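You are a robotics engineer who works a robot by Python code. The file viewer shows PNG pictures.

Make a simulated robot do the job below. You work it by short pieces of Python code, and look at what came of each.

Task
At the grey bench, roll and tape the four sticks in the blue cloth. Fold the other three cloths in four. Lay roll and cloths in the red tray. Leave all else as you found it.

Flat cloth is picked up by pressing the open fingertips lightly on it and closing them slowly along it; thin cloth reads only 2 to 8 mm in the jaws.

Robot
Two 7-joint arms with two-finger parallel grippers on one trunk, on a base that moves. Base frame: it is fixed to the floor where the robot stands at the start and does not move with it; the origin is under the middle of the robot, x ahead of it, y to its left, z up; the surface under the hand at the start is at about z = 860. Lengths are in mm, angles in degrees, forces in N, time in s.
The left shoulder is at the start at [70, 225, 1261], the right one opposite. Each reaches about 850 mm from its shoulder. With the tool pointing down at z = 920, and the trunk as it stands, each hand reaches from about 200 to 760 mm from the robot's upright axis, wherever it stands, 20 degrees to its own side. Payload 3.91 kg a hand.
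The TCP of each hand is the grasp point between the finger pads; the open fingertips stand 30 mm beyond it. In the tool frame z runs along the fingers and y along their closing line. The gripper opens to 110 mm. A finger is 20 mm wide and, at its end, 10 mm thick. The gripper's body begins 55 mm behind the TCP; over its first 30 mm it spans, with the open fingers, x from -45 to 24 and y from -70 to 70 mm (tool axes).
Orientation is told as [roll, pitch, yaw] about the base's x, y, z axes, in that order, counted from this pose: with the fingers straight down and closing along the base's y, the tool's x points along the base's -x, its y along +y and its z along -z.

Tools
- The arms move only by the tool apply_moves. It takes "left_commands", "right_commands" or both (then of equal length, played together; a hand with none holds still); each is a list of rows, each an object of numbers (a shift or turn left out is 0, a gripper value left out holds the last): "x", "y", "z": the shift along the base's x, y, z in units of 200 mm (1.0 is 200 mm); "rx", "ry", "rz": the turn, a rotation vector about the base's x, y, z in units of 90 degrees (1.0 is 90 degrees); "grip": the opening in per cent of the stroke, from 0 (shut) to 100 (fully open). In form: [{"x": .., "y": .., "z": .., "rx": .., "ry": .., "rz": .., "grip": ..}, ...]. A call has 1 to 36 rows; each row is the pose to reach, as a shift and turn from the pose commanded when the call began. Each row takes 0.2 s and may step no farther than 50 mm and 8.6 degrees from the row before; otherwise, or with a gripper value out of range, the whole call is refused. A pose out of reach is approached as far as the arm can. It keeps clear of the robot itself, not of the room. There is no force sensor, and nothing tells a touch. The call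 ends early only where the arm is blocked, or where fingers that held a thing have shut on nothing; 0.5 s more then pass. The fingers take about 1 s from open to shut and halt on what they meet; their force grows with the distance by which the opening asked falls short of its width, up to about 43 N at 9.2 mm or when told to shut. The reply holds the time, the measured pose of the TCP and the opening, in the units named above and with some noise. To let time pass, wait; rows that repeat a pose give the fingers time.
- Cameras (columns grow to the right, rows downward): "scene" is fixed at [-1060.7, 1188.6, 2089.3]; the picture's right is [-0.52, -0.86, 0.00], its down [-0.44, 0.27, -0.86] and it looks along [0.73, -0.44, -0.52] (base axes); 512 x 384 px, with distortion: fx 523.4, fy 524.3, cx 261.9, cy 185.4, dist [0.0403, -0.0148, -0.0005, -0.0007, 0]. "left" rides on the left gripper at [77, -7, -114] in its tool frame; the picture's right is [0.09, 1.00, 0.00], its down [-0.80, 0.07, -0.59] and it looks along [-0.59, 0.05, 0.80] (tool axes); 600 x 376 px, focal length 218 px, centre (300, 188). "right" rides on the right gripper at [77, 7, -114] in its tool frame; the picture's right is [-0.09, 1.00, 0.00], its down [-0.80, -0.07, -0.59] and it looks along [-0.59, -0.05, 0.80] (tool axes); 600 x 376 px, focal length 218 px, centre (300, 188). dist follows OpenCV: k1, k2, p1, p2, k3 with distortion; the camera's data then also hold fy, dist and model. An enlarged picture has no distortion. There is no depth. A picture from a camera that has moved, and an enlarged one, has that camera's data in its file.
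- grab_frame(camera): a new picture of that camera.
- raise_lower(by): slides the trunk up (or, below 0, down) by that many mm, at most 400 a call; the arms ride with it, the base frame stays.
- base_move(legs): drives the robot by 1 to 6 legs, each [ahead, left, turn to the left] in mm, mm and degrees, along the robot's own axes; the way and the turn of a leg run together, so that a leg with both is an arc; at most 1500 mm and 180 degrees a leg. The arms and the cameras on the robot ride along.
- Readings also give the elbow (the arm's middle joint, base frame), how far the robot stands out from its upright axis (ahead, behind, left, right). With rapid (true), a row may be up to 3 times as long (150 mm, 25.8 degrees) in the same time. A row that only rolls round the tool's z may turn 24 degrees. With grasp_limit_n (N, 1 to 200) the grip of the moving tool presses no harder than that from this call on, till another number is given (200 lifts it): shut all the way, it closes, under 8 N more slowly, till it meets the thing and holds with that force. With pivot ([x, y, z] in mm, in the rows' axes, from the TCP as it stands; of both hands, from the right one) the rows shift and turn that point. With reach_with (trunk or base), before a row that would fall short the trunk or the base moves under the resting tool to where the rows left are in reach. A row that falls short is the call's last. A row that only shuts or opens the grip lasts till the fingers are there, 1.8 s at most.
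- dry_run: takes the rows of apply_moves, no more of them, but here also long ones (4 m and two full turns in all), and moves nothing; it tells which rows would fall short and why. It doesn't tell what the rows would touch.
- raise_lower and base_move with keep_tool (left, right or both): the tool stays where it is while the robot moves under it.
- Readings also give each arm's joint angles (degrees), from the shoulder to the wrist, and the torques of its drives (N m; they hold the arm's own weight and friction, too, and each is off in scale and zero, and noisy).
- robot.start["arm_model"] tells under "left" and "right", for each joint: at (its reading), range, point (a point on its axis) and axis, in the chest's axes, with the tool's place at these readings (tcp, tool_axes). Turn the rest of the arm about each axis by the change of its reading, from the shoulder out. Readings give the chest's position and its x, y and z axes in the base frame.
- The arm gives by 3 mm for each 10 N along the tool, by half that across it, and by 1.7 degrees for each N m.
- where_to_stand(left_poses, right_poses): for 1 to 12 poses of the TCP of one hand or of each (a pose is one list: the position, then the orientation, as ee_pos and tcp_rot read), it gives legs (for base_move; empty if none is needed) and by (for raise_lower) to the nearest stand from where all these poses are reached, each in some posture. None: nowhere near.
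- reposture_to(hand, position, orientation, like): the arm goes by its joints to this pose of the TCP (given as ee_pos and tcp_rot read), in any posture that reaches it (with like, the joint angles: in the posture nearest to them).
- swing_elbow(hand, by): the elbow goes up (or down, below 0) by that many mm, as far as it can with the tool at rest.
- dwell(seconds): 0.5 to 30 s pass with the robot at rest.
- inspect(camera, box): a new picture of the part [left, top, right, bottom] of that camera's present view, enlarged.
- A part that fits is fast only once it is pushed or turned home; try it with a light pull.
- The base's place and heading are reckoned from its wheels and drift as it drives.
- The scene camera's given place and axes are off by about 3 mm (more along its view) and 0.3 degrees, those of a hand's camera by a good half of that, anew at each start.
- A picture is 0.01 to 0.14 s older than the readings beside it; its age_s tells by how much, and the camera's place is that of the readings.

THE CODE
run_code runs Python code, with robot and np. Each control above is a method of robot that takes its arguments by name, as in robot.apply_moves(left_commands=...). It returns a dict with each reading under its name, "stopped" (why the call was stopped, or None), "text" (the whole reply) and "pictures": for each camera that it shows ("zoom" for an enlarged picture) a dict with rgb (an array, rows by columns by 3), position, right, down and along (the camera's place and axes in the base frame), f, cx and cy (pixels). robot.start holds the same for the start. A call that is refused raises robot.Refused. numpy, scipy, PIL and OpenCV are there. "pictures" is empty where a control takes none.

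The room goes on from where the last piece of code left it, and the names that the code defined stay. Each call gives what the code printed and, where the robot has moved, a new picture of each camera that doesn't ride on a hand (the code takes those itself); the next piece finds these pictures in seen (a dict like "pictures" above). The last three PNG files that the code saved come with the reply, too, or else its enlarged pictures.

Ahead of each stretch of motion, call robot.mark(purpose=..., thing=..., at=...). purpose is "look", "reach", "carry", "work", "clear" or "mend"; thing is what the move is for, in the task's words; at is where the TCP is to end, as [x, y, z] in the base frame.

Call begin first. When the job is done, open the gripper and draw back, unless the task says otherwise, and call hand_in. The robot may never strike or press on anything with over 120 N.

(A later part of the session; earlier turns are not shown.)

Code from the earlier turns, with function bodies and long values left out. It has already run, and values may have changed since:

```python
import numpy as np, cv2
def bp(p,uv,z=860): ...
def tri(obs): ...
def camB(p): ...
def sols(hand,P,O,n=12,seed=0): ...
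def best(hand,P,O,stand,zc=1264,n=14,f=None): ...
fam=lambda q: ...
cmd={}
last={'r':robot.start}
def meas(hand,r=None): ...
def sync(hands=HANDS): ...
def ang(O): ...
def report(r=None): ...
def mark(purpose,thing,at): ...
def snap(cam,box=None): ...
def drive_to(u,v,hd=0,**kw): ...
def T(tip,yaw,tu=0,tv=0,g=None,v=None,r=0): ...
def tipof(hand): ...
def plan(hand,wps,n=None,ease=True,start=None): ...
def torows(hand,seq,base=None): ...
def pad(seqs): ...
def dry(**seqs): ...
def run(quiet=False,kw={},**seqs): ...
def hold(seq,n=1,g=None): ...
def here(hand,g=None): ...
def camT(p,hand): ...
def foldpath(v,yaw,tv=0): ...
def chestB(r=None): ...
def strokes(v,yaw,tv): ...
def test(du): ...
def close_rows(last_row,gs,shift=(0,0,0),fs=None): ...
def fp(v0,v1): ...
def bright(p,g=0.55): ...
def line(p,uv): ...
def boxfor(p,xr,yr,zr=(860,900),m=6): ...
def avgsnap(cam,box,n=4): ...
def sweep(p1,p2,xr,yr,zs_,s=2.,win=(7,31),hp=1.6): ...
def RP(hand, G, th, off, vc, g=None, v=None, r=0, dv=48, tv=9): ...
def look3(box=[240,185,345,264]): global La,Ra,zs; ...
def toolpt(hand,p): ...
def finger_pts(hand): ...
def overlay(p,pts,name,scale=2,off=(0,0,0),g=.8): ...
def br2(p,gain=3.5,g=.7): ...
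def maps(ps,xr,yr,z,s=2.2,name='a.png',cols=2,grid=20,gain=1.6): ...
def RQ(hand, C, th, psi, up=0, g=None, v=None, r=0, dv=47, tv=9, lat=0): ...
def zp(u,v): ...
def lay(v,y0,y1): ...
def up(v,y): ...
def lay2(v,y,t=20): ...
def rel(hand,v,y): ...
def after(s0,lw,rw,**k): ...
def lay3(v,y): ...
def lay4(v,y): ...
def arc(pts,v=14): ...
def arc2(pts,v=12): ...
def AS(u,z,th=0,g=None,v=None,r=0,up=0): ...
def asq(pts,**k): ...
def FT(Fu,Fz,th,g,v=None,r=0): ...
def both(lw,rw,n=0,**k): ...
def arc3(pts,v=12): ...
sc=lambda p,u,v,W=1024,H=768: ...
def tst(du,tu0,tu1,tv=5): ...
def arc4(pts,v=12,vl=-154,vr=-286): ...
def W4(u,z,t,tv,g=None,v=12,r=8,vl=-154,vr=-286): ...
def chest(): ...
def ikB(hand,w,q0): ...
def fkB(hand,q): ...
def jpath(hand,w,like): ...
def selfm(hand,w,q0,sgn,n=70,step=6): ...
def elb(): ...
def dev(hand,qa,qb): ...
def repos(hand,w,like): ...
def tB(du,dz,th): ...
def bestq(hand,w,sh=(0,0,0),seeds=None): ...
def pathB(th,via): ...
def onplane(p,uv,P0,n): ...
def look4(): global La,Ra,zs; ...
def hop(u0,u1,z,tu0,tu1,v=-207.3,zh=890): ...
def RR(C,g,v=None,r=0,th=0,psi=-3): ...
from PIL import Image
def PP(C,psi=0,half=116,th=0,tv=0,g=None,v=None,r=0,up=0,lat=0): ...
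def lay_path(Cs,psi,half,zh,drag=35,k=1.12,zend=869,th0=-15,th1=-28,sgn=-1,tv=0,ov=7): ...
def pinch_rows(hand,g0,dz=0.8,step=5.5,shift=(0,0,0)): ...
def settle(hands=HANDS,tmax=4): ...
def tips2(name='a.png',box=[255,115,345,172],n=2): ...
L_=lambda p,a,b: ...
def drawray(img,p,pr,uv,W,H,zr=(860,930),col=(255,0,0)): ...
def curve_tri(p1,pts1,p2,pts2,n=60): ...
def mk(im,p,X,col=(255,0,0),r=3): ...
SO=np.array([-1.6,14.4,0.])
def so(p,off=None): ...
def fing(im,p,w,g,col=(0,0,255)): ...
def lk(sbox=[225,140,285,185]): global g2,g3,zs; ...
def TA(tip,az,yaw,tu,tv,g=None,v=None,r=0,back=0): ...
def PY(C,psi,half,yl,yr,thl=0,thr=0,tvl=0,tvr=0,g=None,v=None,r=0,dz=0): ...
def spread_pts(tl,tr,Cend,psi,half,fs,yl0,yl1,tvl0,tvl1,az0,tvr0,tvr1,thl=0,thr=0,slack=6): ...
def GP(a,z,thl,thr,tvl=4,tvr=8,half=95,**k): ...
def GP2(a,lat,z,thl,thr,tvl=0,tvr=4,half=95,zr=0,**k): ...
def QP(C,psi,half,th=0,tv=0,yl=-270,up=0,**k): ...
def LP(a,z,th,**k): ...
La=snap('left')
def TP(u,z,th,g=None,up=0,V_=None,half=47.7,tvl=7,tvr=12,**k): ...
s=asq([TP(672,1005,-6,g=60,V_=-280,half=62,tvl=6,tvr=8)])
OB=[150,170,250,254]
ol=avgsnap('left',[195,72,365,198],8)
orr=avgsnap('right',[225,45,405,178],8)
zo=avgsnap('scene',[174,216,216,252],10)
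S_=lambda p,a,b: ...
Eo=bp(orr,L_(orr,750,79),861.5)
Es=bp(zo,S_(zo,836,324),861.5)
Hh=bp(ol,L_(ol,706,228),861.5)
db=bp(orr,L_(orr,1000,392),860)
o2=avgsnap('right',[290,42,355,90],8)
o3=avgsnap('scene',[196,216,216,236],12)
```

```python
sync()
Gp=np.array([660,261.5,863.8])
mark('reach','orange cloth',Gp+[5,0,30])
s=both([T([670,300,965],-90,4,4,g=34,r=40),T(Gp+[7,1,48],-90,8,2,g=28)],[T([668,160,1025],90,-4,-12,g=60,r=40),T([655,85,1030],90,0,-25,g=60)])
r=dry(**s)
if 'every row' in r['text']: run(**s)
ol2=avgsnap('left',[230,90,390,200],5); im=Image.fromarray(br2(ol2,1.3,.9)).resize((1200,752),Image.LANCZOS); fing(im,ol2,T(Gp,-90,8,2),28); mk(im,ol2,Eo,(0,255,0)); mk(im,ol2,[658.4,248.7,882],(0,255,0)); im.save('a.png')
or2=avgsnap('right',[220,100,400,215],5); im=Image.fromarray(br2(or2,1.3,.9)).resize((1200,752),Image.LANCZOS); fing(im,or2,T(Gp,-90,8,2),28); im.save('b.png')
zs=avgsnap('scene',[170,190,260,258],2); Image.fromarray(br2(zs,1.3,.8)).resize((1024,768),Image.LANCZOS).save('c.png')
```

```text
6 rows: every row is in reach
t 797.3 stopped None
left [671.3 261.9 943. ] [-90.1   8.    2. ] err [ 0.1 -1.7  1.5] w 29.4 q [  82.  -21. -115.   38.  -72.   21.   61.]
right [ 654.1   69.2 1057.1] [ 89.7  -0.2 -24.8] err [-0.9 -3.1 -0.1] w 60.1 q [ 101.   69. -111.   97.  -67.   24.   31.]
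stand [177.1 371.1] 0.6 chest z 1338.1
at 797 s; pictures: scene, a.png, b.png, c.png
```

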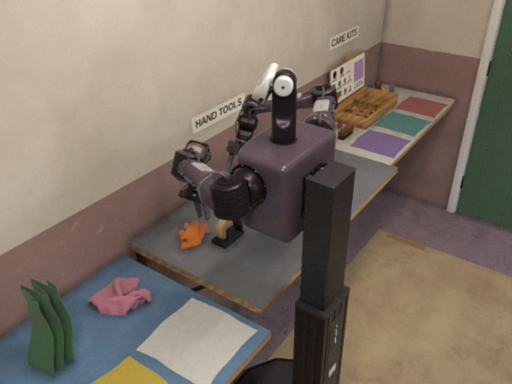

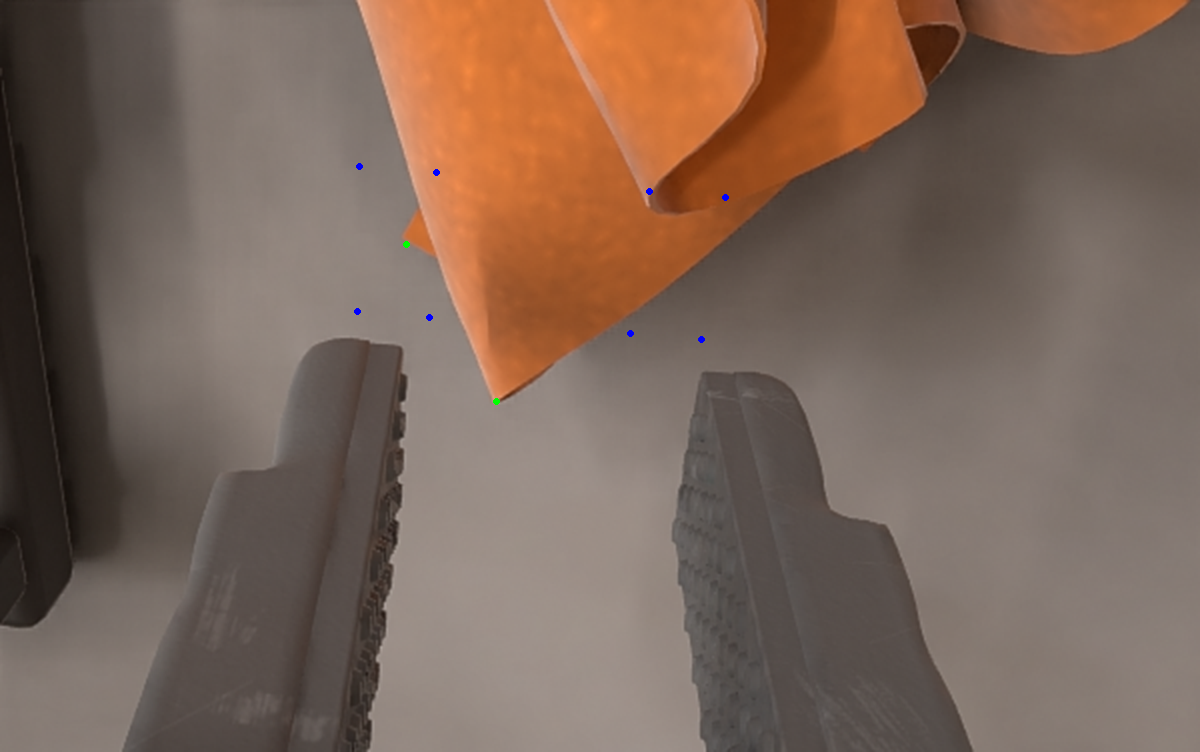

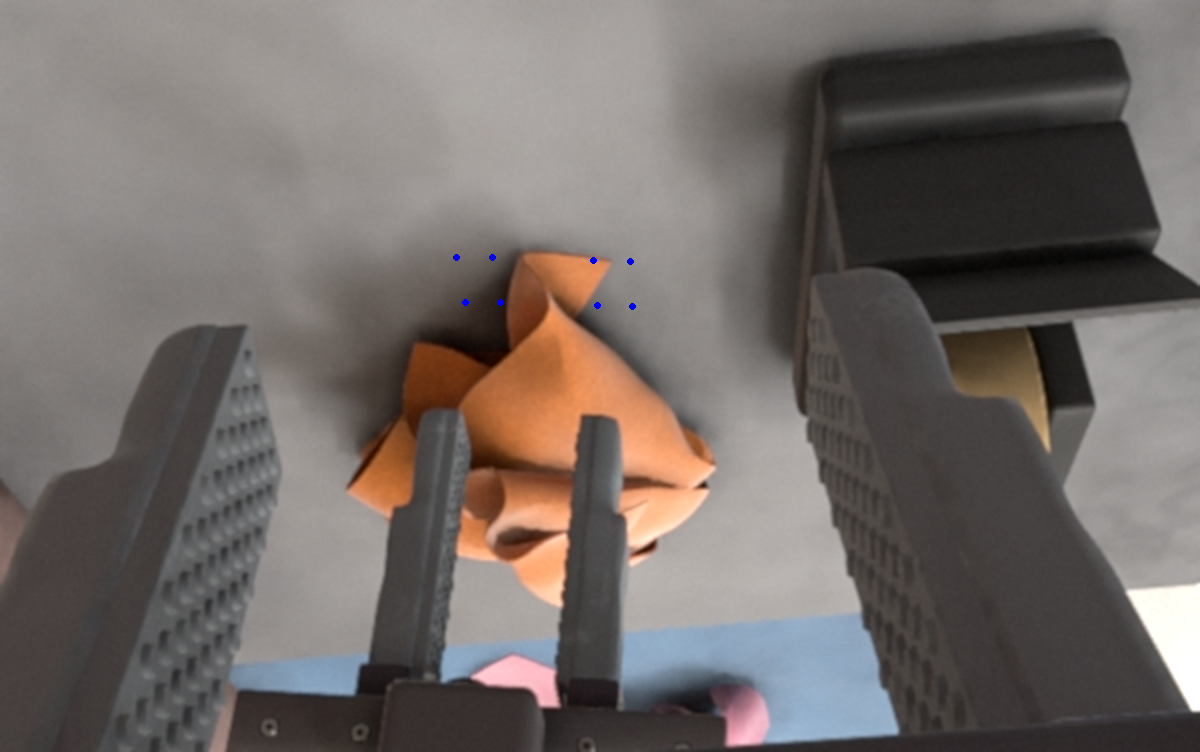

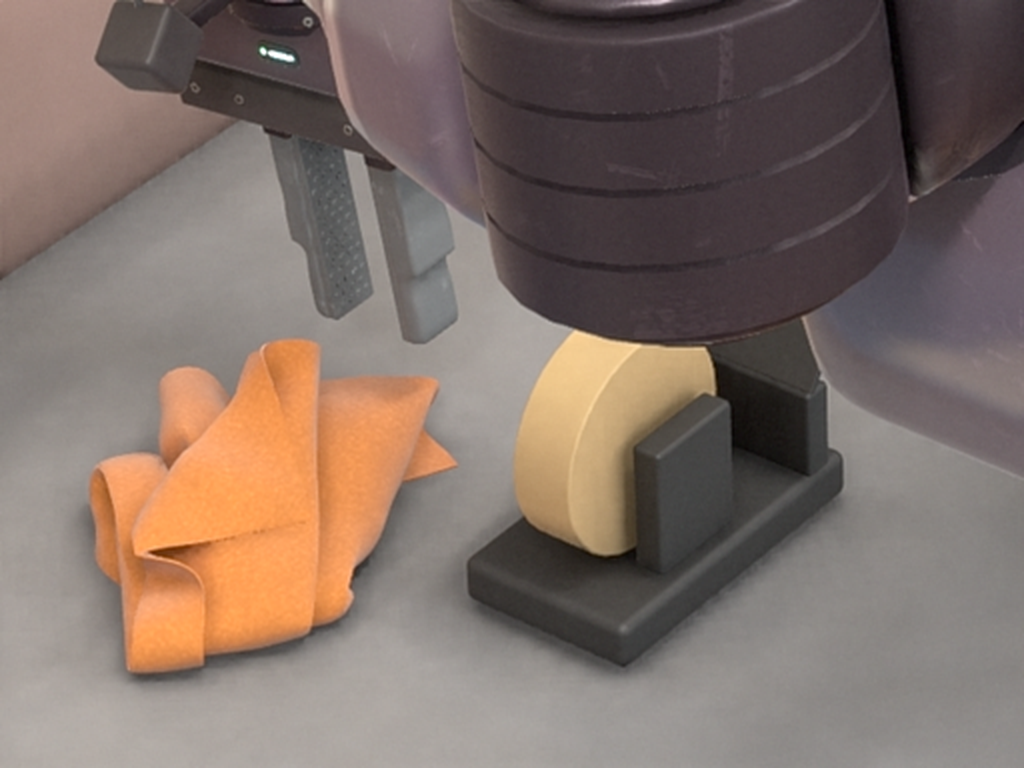

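```python
report(); sync()
mark('reach','orange cloth',Gp+[4,1,30])
s=plan('left',[T(Gp+[2,0,14],-90,8,2,g=28,r=4,v=16),T(Gp+[0,0,0.4],-90,8,2,g=28,v=7)])
r=dry(left=s)
if 'every row' in r['text']:
    run(left=s,kw=dict(grasp_limit_n=22))
    or2=avgsnap('right',[260,120,350,180],3); Image.fromarray(br2(or2,1.3,.9)).resize((1200,752),Image.LANCZOS).save('b.png')
    P,O=cmd['left']
    try: run(left=[(P,O,14.),(P,O,0.)])
    except RuntimeError: pass
    settle(('left',))
or3=avgsnap('right',[260,120,350,180],3); Image.fromarray(br2(or3,1.3,.9)).resize((1200,752),Image.LANCZOS).save('c.png')
ol2=avgsnap('left',[220,80,400,200],3); Image.fromarray(br2(ol2,1.3,.9)).resize((1200,752),Image.LANCZOS).save('a.png')
```

```text
t 797.3 stopped None
left [671.3 261.9 943. ] [-90.1   8.    2. ] err [ 0.1 -1.7  1.5] w 29.4 q [  82.  -21. -115.   38.  -72.   21.   61.]
right [ 654.1   69.2 1057.1] [ 89.7  -0.2 -24.8] err [-0.9 -3.1 -0.1] w 60.1 q [ 101.   69. -111.   97.  -67.   24.   31.]
stand [177.1 371.1] 0.6 chest z 1338.1
6 rows: left hand would fall short: row 2, 3, 4, 5, 6 (row 2: the arm would meet the robot's body; short by 12.0 mm and 0.0 degrees; the last pose is in reach with the trunk moved by -50.0 mm; with reach_with the robot looks for a place from which the rows are in reach)
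at 797 s; pictures: scene, c.png, a.png
```

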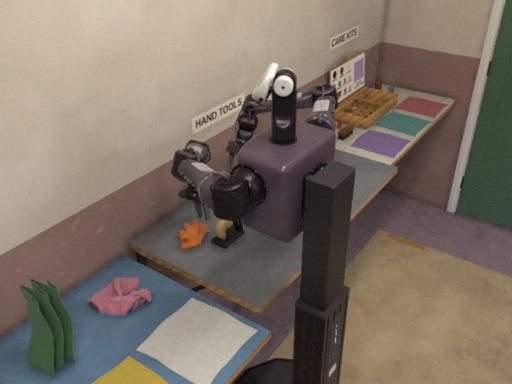

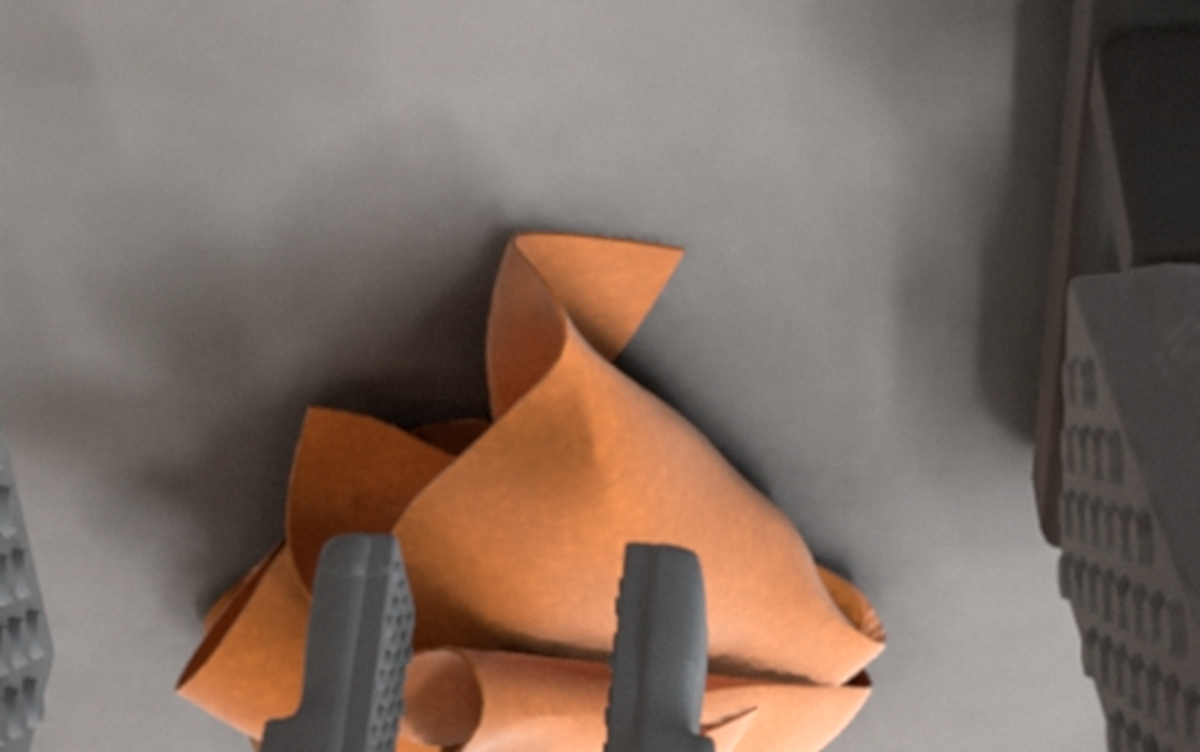

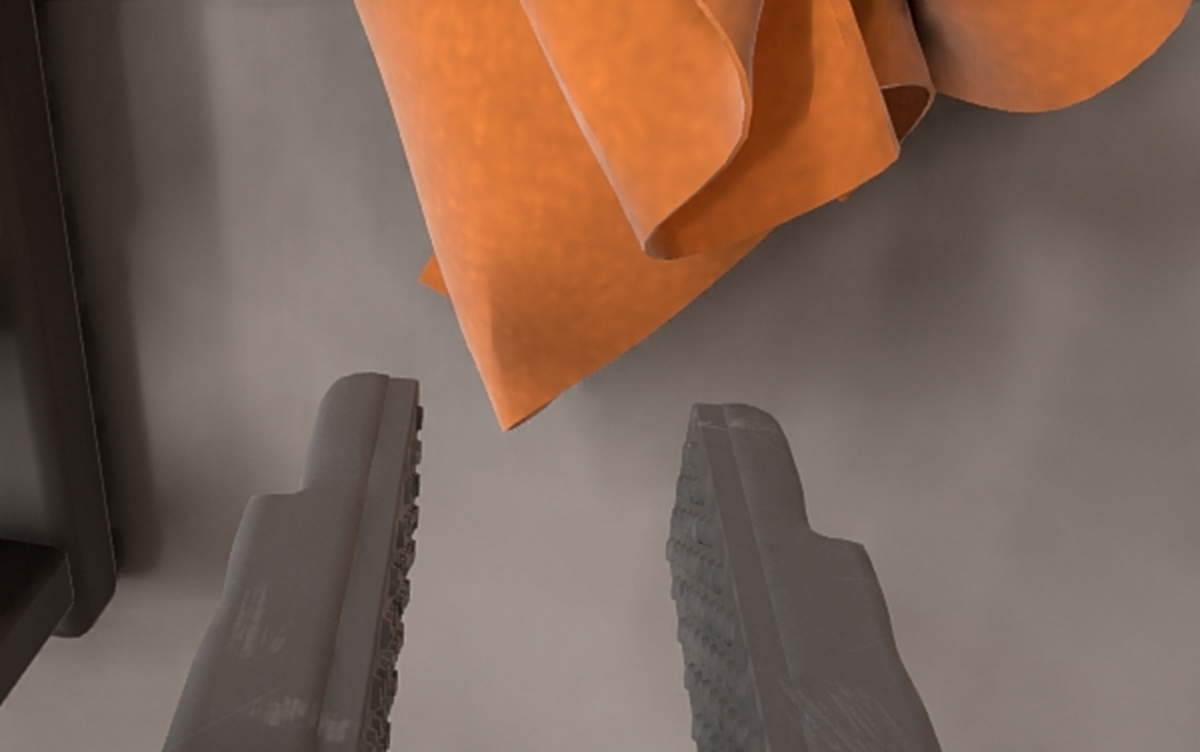

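```python
report() if 'report' in globals() else None
```

```text
t 797.3 stopped None
left [671.3 261.9 943. ] [-90.1   8.    2. ] err [0. 0. 0.] w 29.4 q [  82.  -21. -115.   38.  -72.   21.   61.]
right [ 654.1   69.2 1057.1] [ 89.7  -0.2 -24.8] err [0. 0. 0.] w 60.1 q [ 101.   69. -111.   97.  -67.   24.   31.]
stand [177.1 371.1] 0.6 chest z 1338.1
at 797 s; pictures: none, as the robot has not moved
```

```python
look3([170,190,260,258])
print(SO)
```

```text
[-1.6 14.4  0. ]
at 797 s; pictures: a.png, b.png, c.png
```

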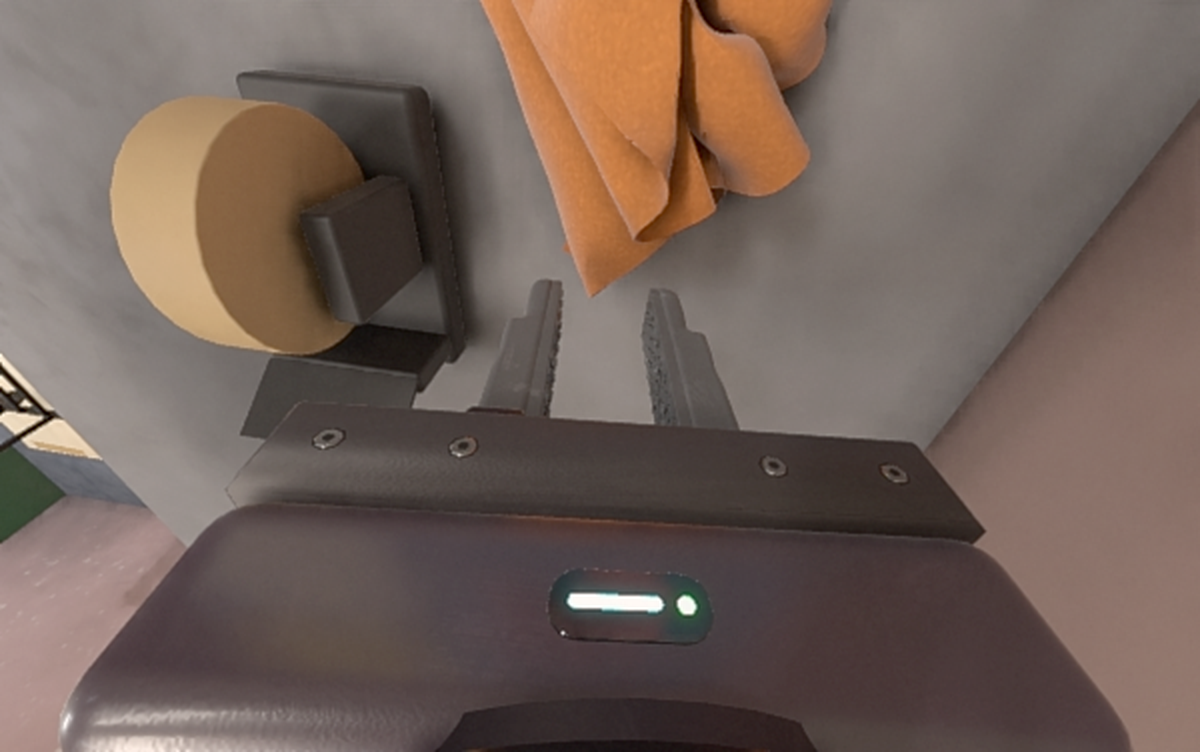

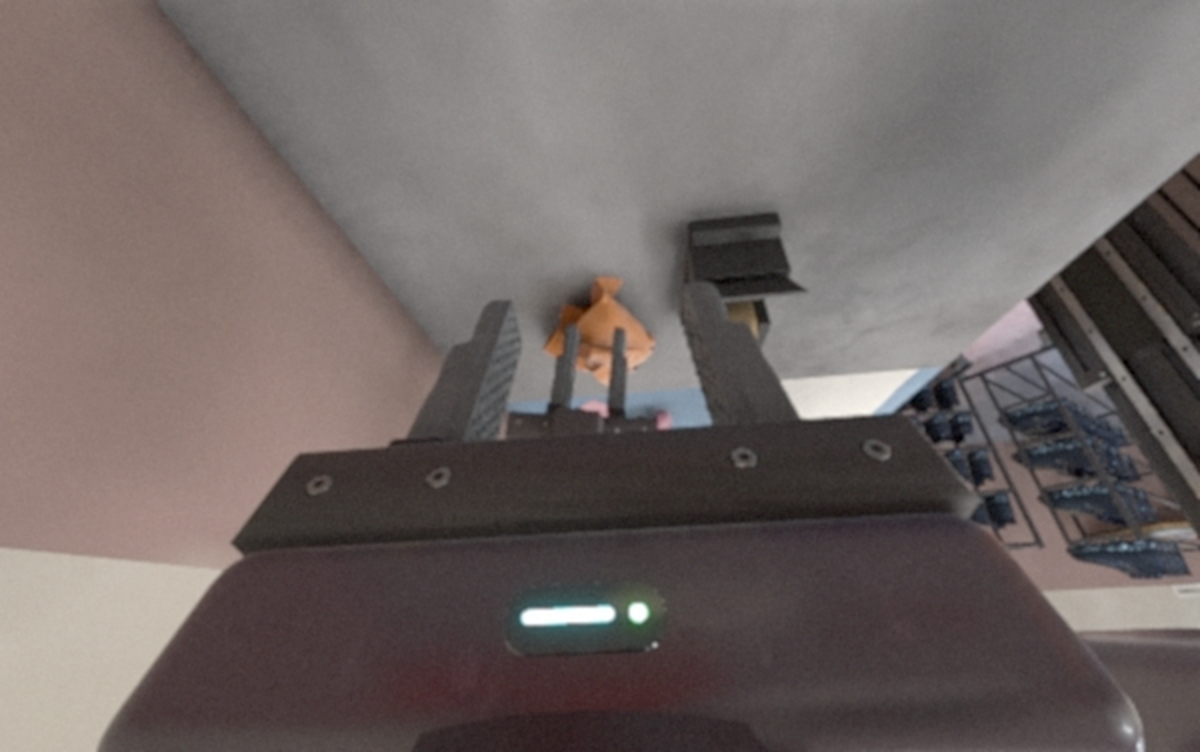

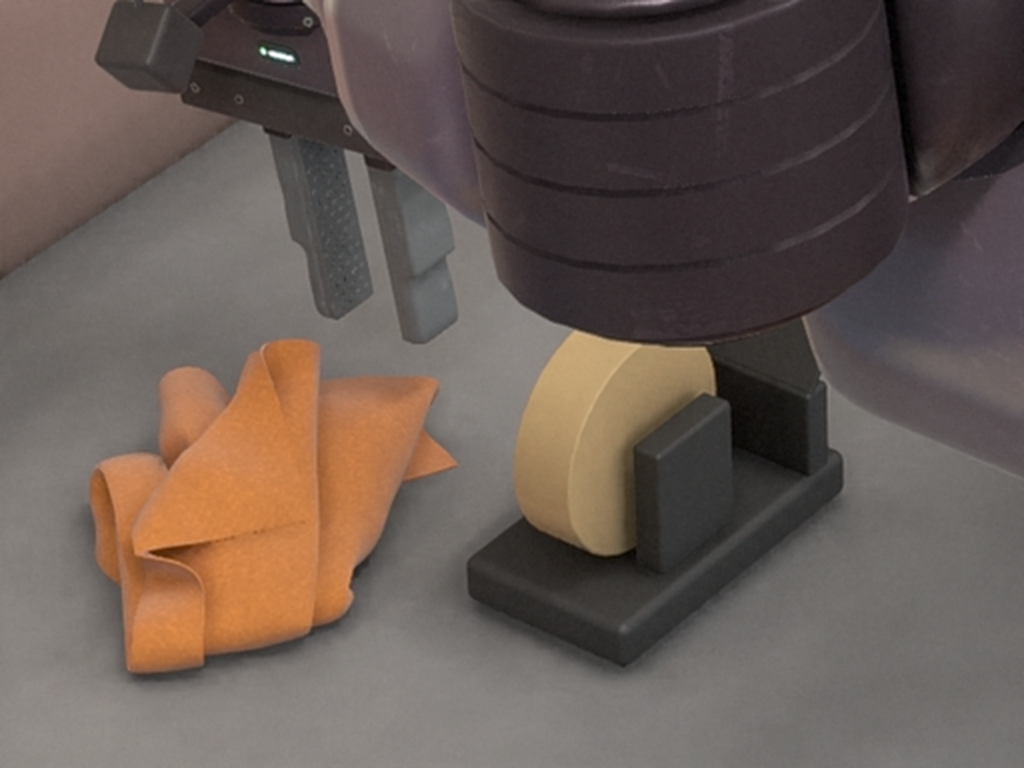

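```python
Lb=La
Gp=np.array([660,261.5,863.8])
mark('reach','orange cloth',T(Gp,-90,8,2)['P'])
drive_to(172,262,keep_tool='left')
print(last['r']['text'][:300])
look3([170,190,260,258])
print(tipof('left'),tipof('right'))
s=dict(left=plan('left',[T(Gp,-90,8,2,g=28,v=25)]))
r=dry(**s)
```

```text
t 800.2 stopped None
left [670.8 262.  943. ] [-90.2   7.9   2. ] err [0. 0. 0.] w 29.4 q [  87.    4. -112.   66.  -70.   13.   64.]
right [ 646.   -43.7 1056.3] [ 89.1  -0.5 -24.9] err [0. 0. 0.] w 60.1 q [ 104.   69. -114.   98.  -66.   25.   32.]
stand [169.9 262.8] 0.1 chest z 1334.5
time: 800.2
left_ee_pos: [505.8, 512.6, 943.0]
left_tcp_rot: [-7.9, -2.0, -65.9]
left_grip_width: 29.4
left_joint angles: [86.6, 3.9, -111.6, 66.0, -70.2, 13.4, 63.6]
left_joint torques: [15.83, -0.33, 9.47, -1.78, -0.08, 0.13, 0.06]
left_elbow: [296.0, 668.0, 1307.0]
right_ee_pos: [607.7, 223.4, 10
[666.7 260.9 913.3] [ 646.2  -31.  1029.1]
3 rows: every row is in reach
at 800 s; pictures: scene, a.png, b.png, c.png
```

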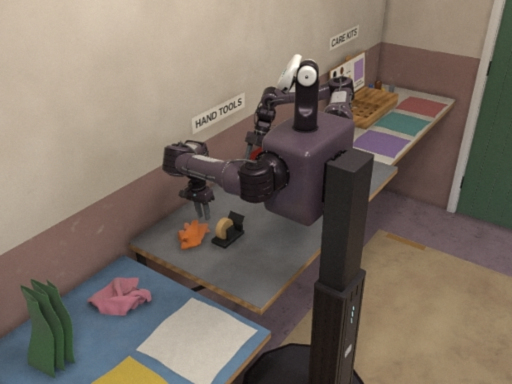

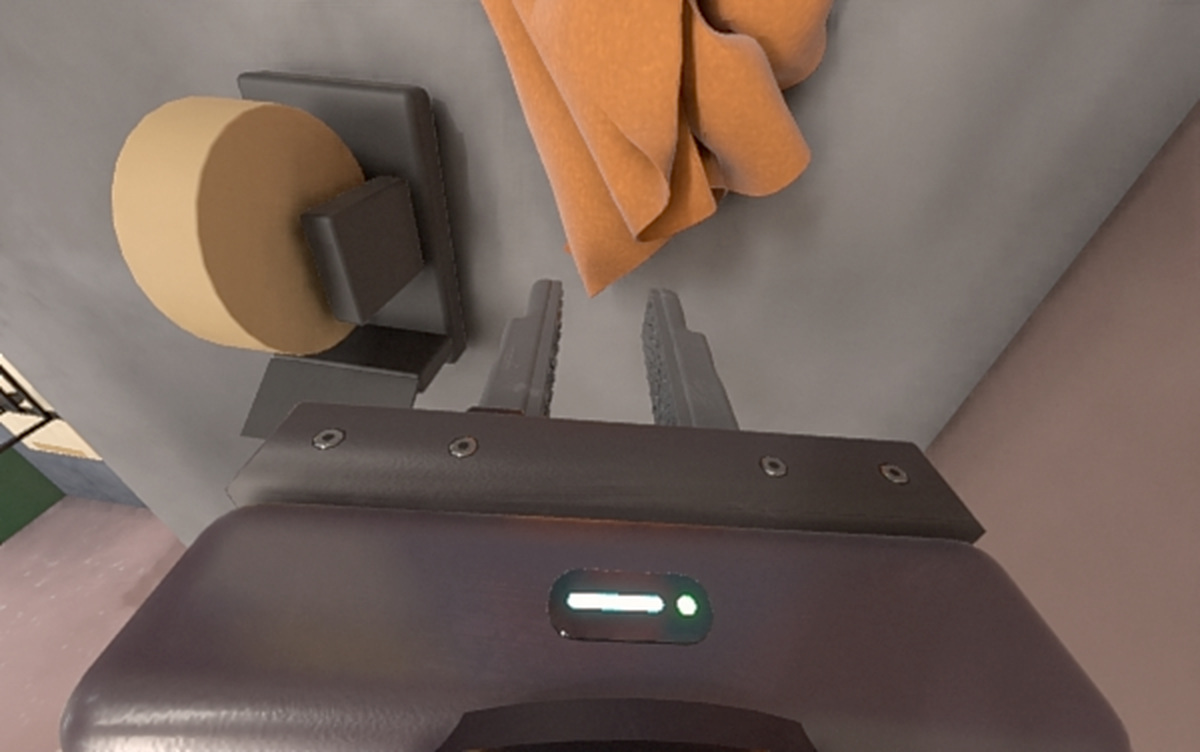

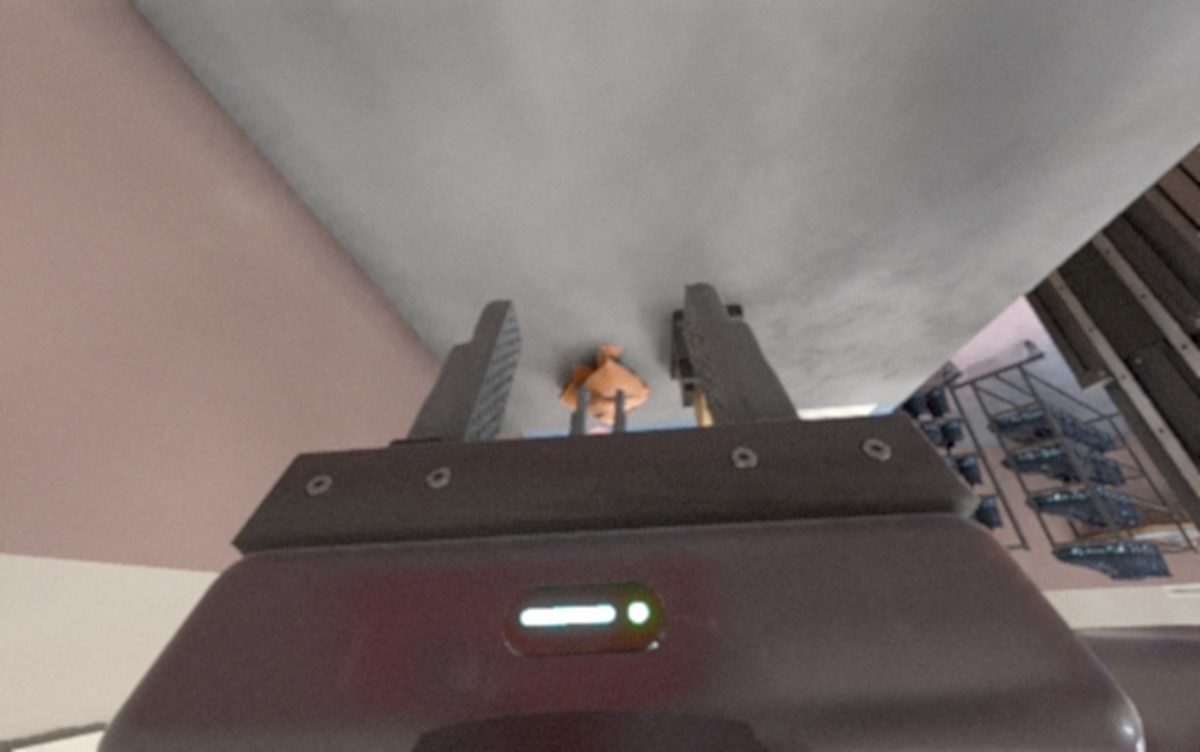

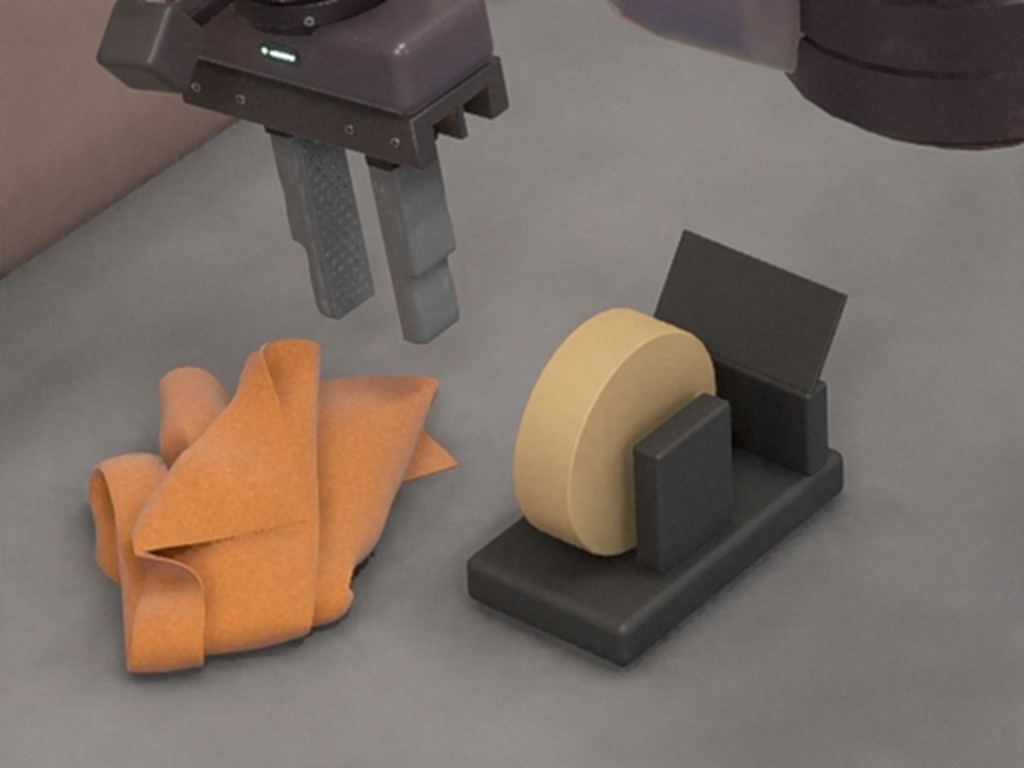

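```python
run(kw=dict(grasp_limit_n=200),**s)
g3=avgsnap('left',[200,75,420,215],2); Image.fromarray(br2(g3,1.2,.75)).resize((1200,752),Image.LANCZOS).save('a.png')
g2=avgsnap('right',[260,140,350,200],2); Image.fromarray(br2(g2,1.3,.75)).resize((1128,752),Image.LANCZOS).save('b.png')
zs=snap('scene',[170,190,260,258]); Image.fromarray(bright(zs,.8)).resize((1024,768),Image.LANCZOS).save('c.png')
```

```text
t 802.2 stopped None
left [664.  263.9 893.9] [-90.1   8.    1.8] err [-0.2  1.4  0.4] w 28.3 q [  81.    2. -114.   62.  -66.   11.   62.]
right [ 645.9  -44.6 1056.1] [ 89.1  -0.5 -24.9] err [-0.1 -0.9 -0.2] w 60.1 q [ 104.   69. -114.   98.  -66.   25.   32.]
stand [169.9 262.8] 0.1 chest z 1334.5
at 802 s; pictures: scene, a.png, b.png, c.png
```

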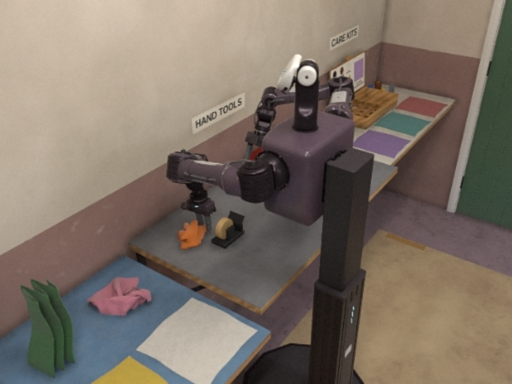

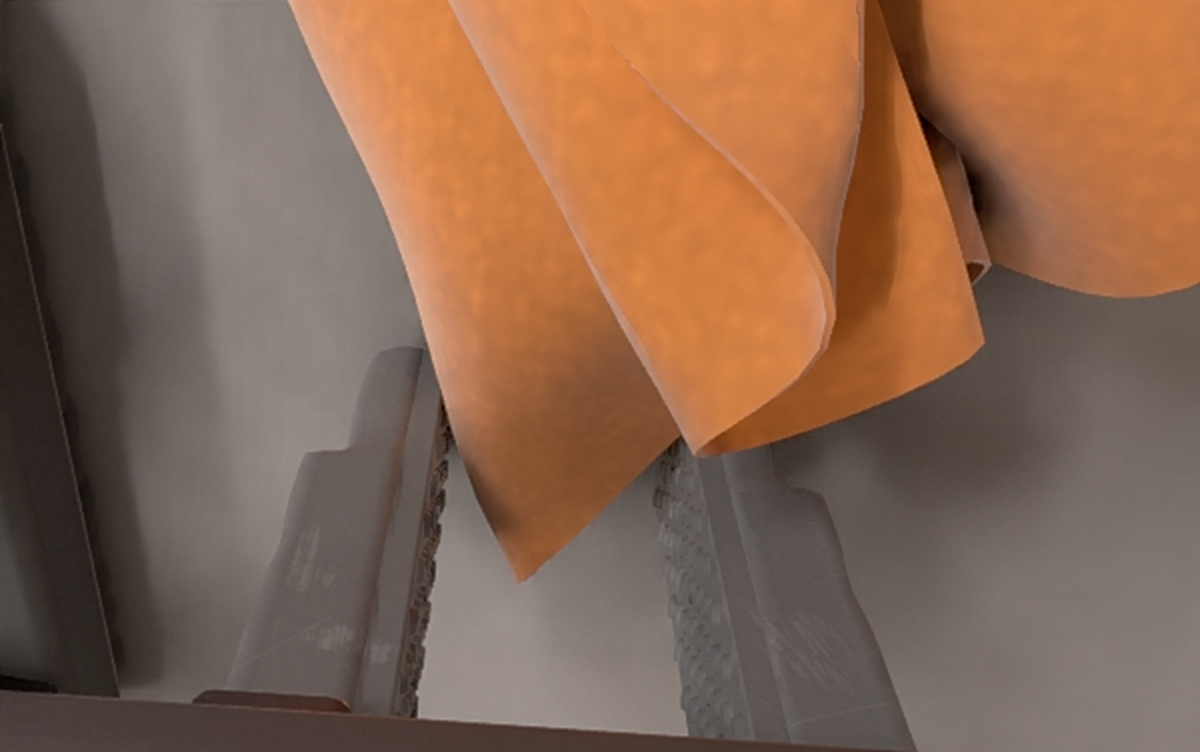

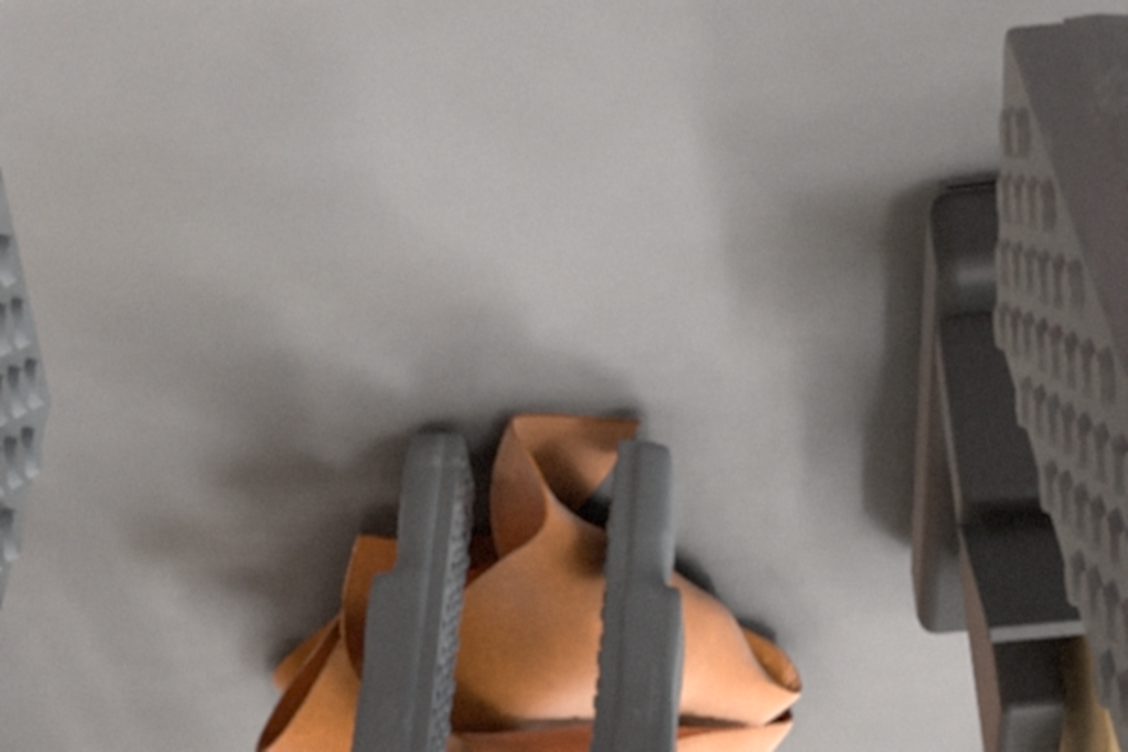

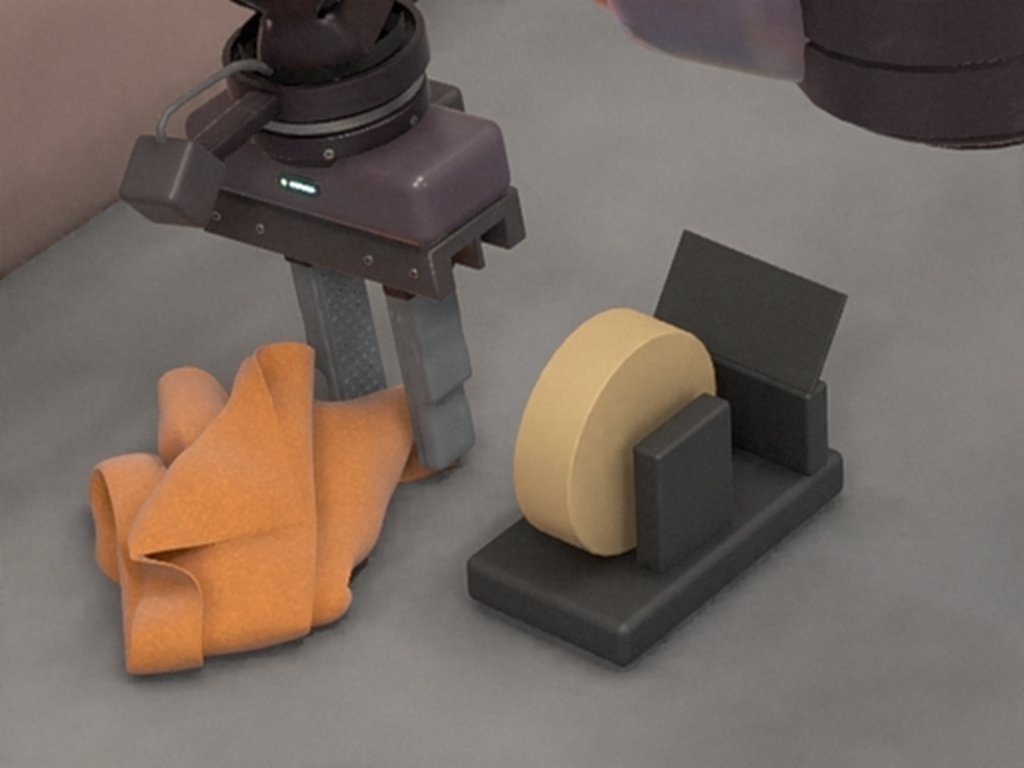

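```python
run(kw=dict(grasp_limit_n=22),left=here('left',14)+here('left',0))
settle(['left'])
g3=avgsnap('left',[200,75,420,215],2); Image.fromarray(br2(g3,1.2,.75)).resize((1200,752),Image.LANCZOS).save('a.png')
g2=avgsnap('right',[260,140,350,200],2); Image.fromarray(br2(g2,1.3,.75)).resize((1128,752),Image.LANCZOS).save('b.png')
zs=snap('scene',[170,190,260,258]); Image.fromarray(bright(zs,.8)).resize((1024,768),Image.LANCZOS).save('c.png')
```

```text
t 808.4 stopped None
left [663.6 263.8 894. ] [-90.3   8.    2.2] err [-0.5  1.3  0.5] w 9.0 q [  81.    3. -114.   62.  -66.   11.   62.]
right [ 646.   -44.6 1056. ] [ 89.1  -0.5 -24.9] err [-0.  -1.  -0.3] w 60.1 q [ 104.   69. -114.   98.  -66.   25.   32.]
stand [169.9 262.8] 0.1 chest z 1334.5
808.9 [9.]
at 809 s; pictures: scene, a.png, b.png, c.png
```

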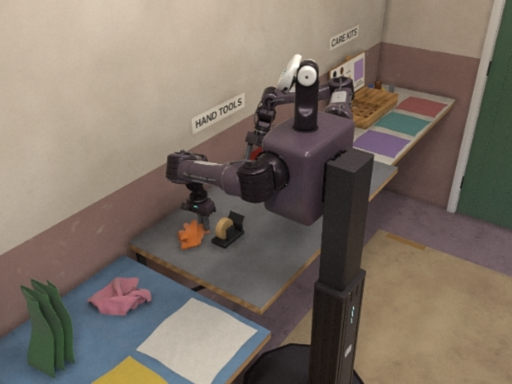

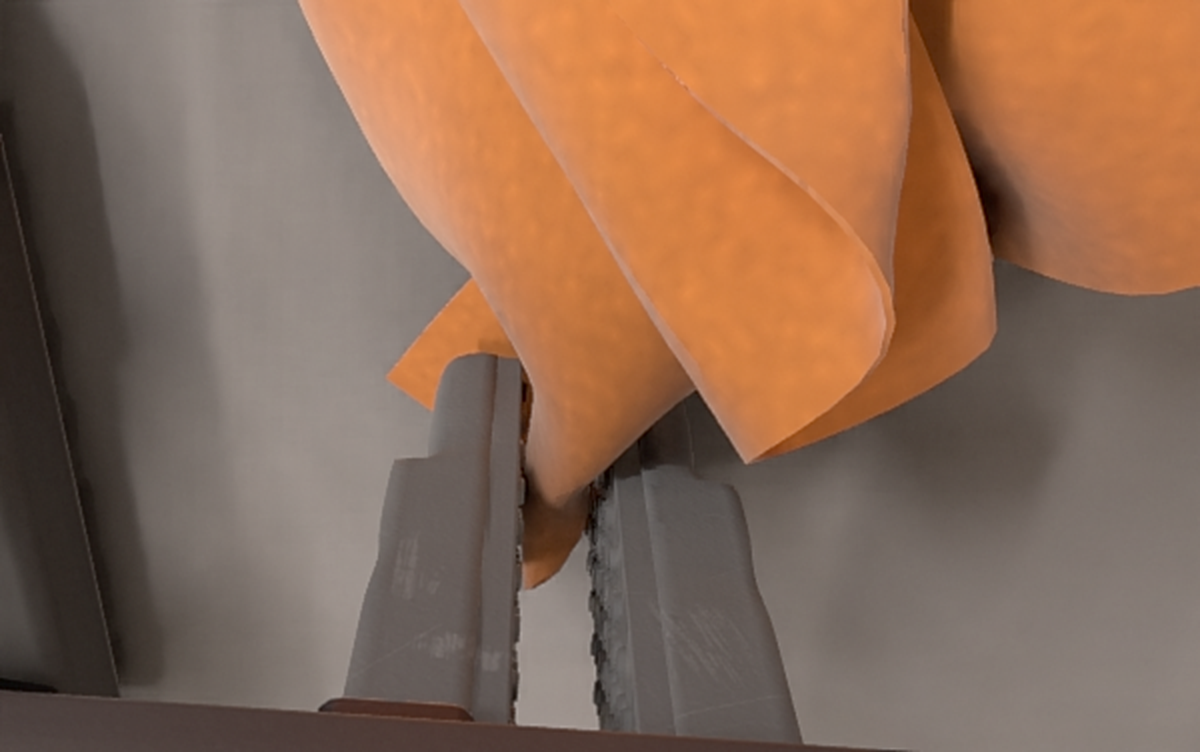

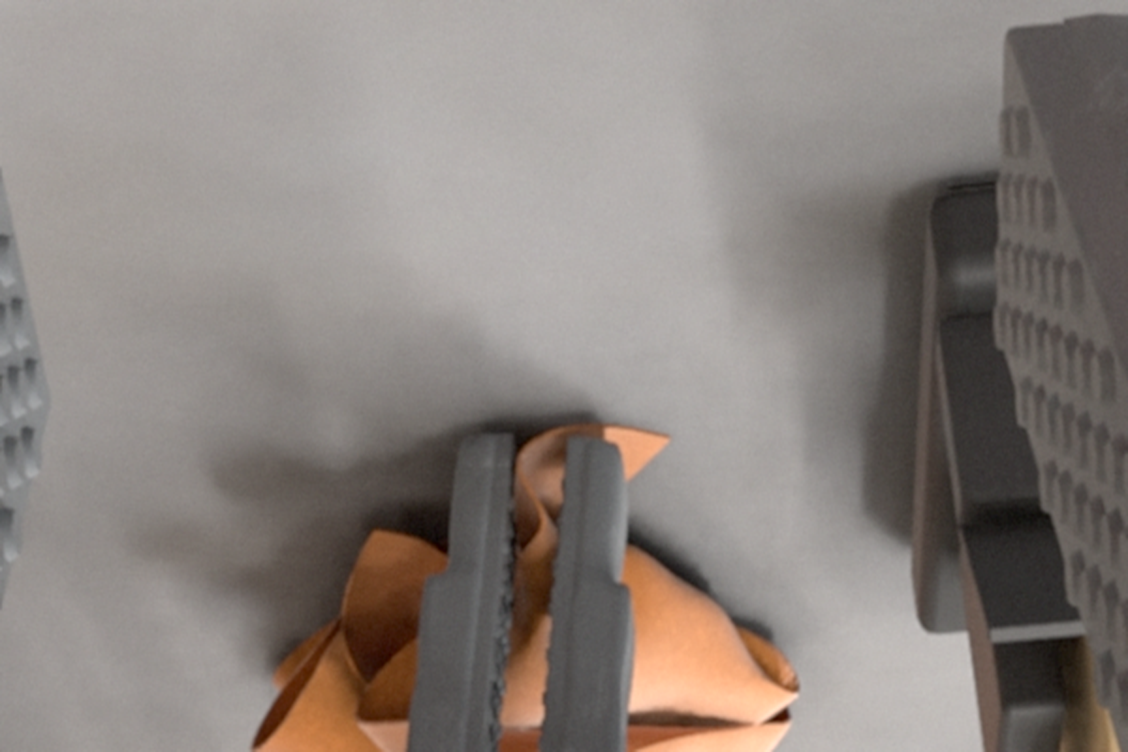

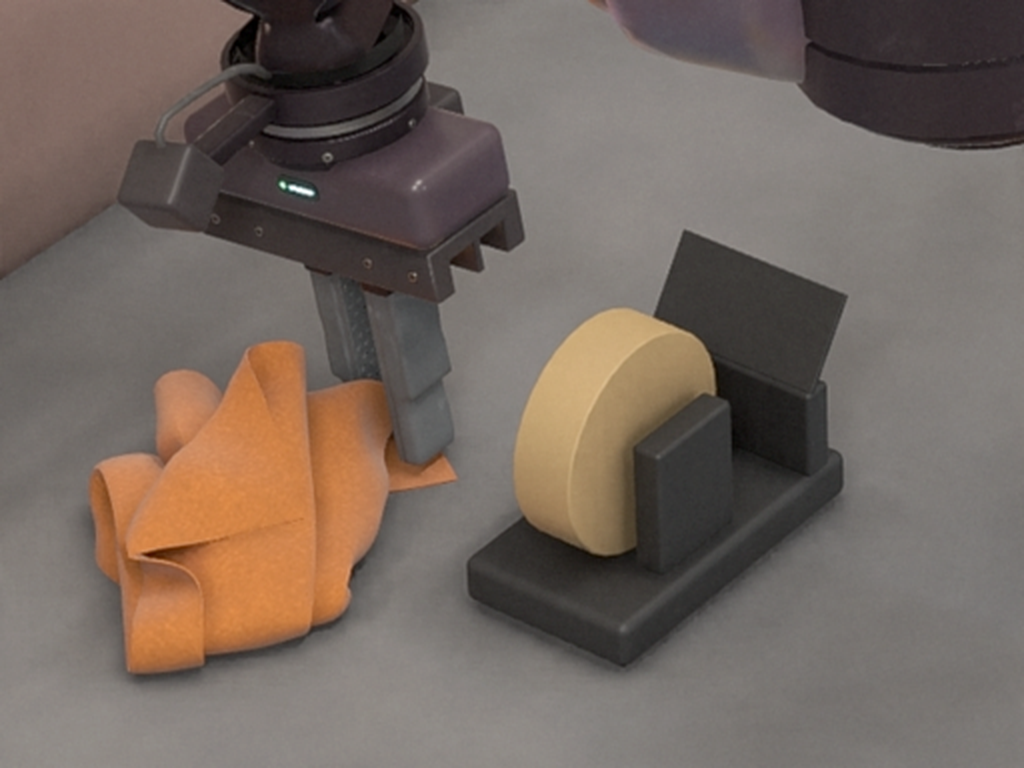

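```python
run(kw=dict(grasp_limit_n=35),left=here('left',0))
settle(['left'])
g3=avgsnap('left',[200,75,420,215],2); Image.fromarray(br2(g3,1.2,.75)).resize((1200,752),Image.LANCZOS).save('a.png')
g2=avgsnap('right',[260,140,350,200],2); Image.fromarray(br2(g2,1.3,.75)).resize((1128,752),Image.LANCZOS).save('b.png')
zs=snap('scene',[170,190,260,258]); Image.fromarray(bright(zs,.8)).resize((1024,768),Image.LANCZOS).save('c.png')
```

```text
t 809.8 stopped None
left [664.4 264.7 893.5] [-90.1   8.1   2.1] err [0.2 2.2 0. ] w 1.9 q [  81.    3. -114.   62.  -66.   11.   62.]
right [ 645.9  -44.6 1056.1] [ 89.1  -0.5 -24.9] err [-0.1 -0.9 -0.2] w 60.1 q [ 104.   69. -114.   98.  -66.   25.   32.]
stand [169.9 262.8] 0.1 chest z 1334.5
at 810 s; pictures: scene, a.png, b.png, c.png
```

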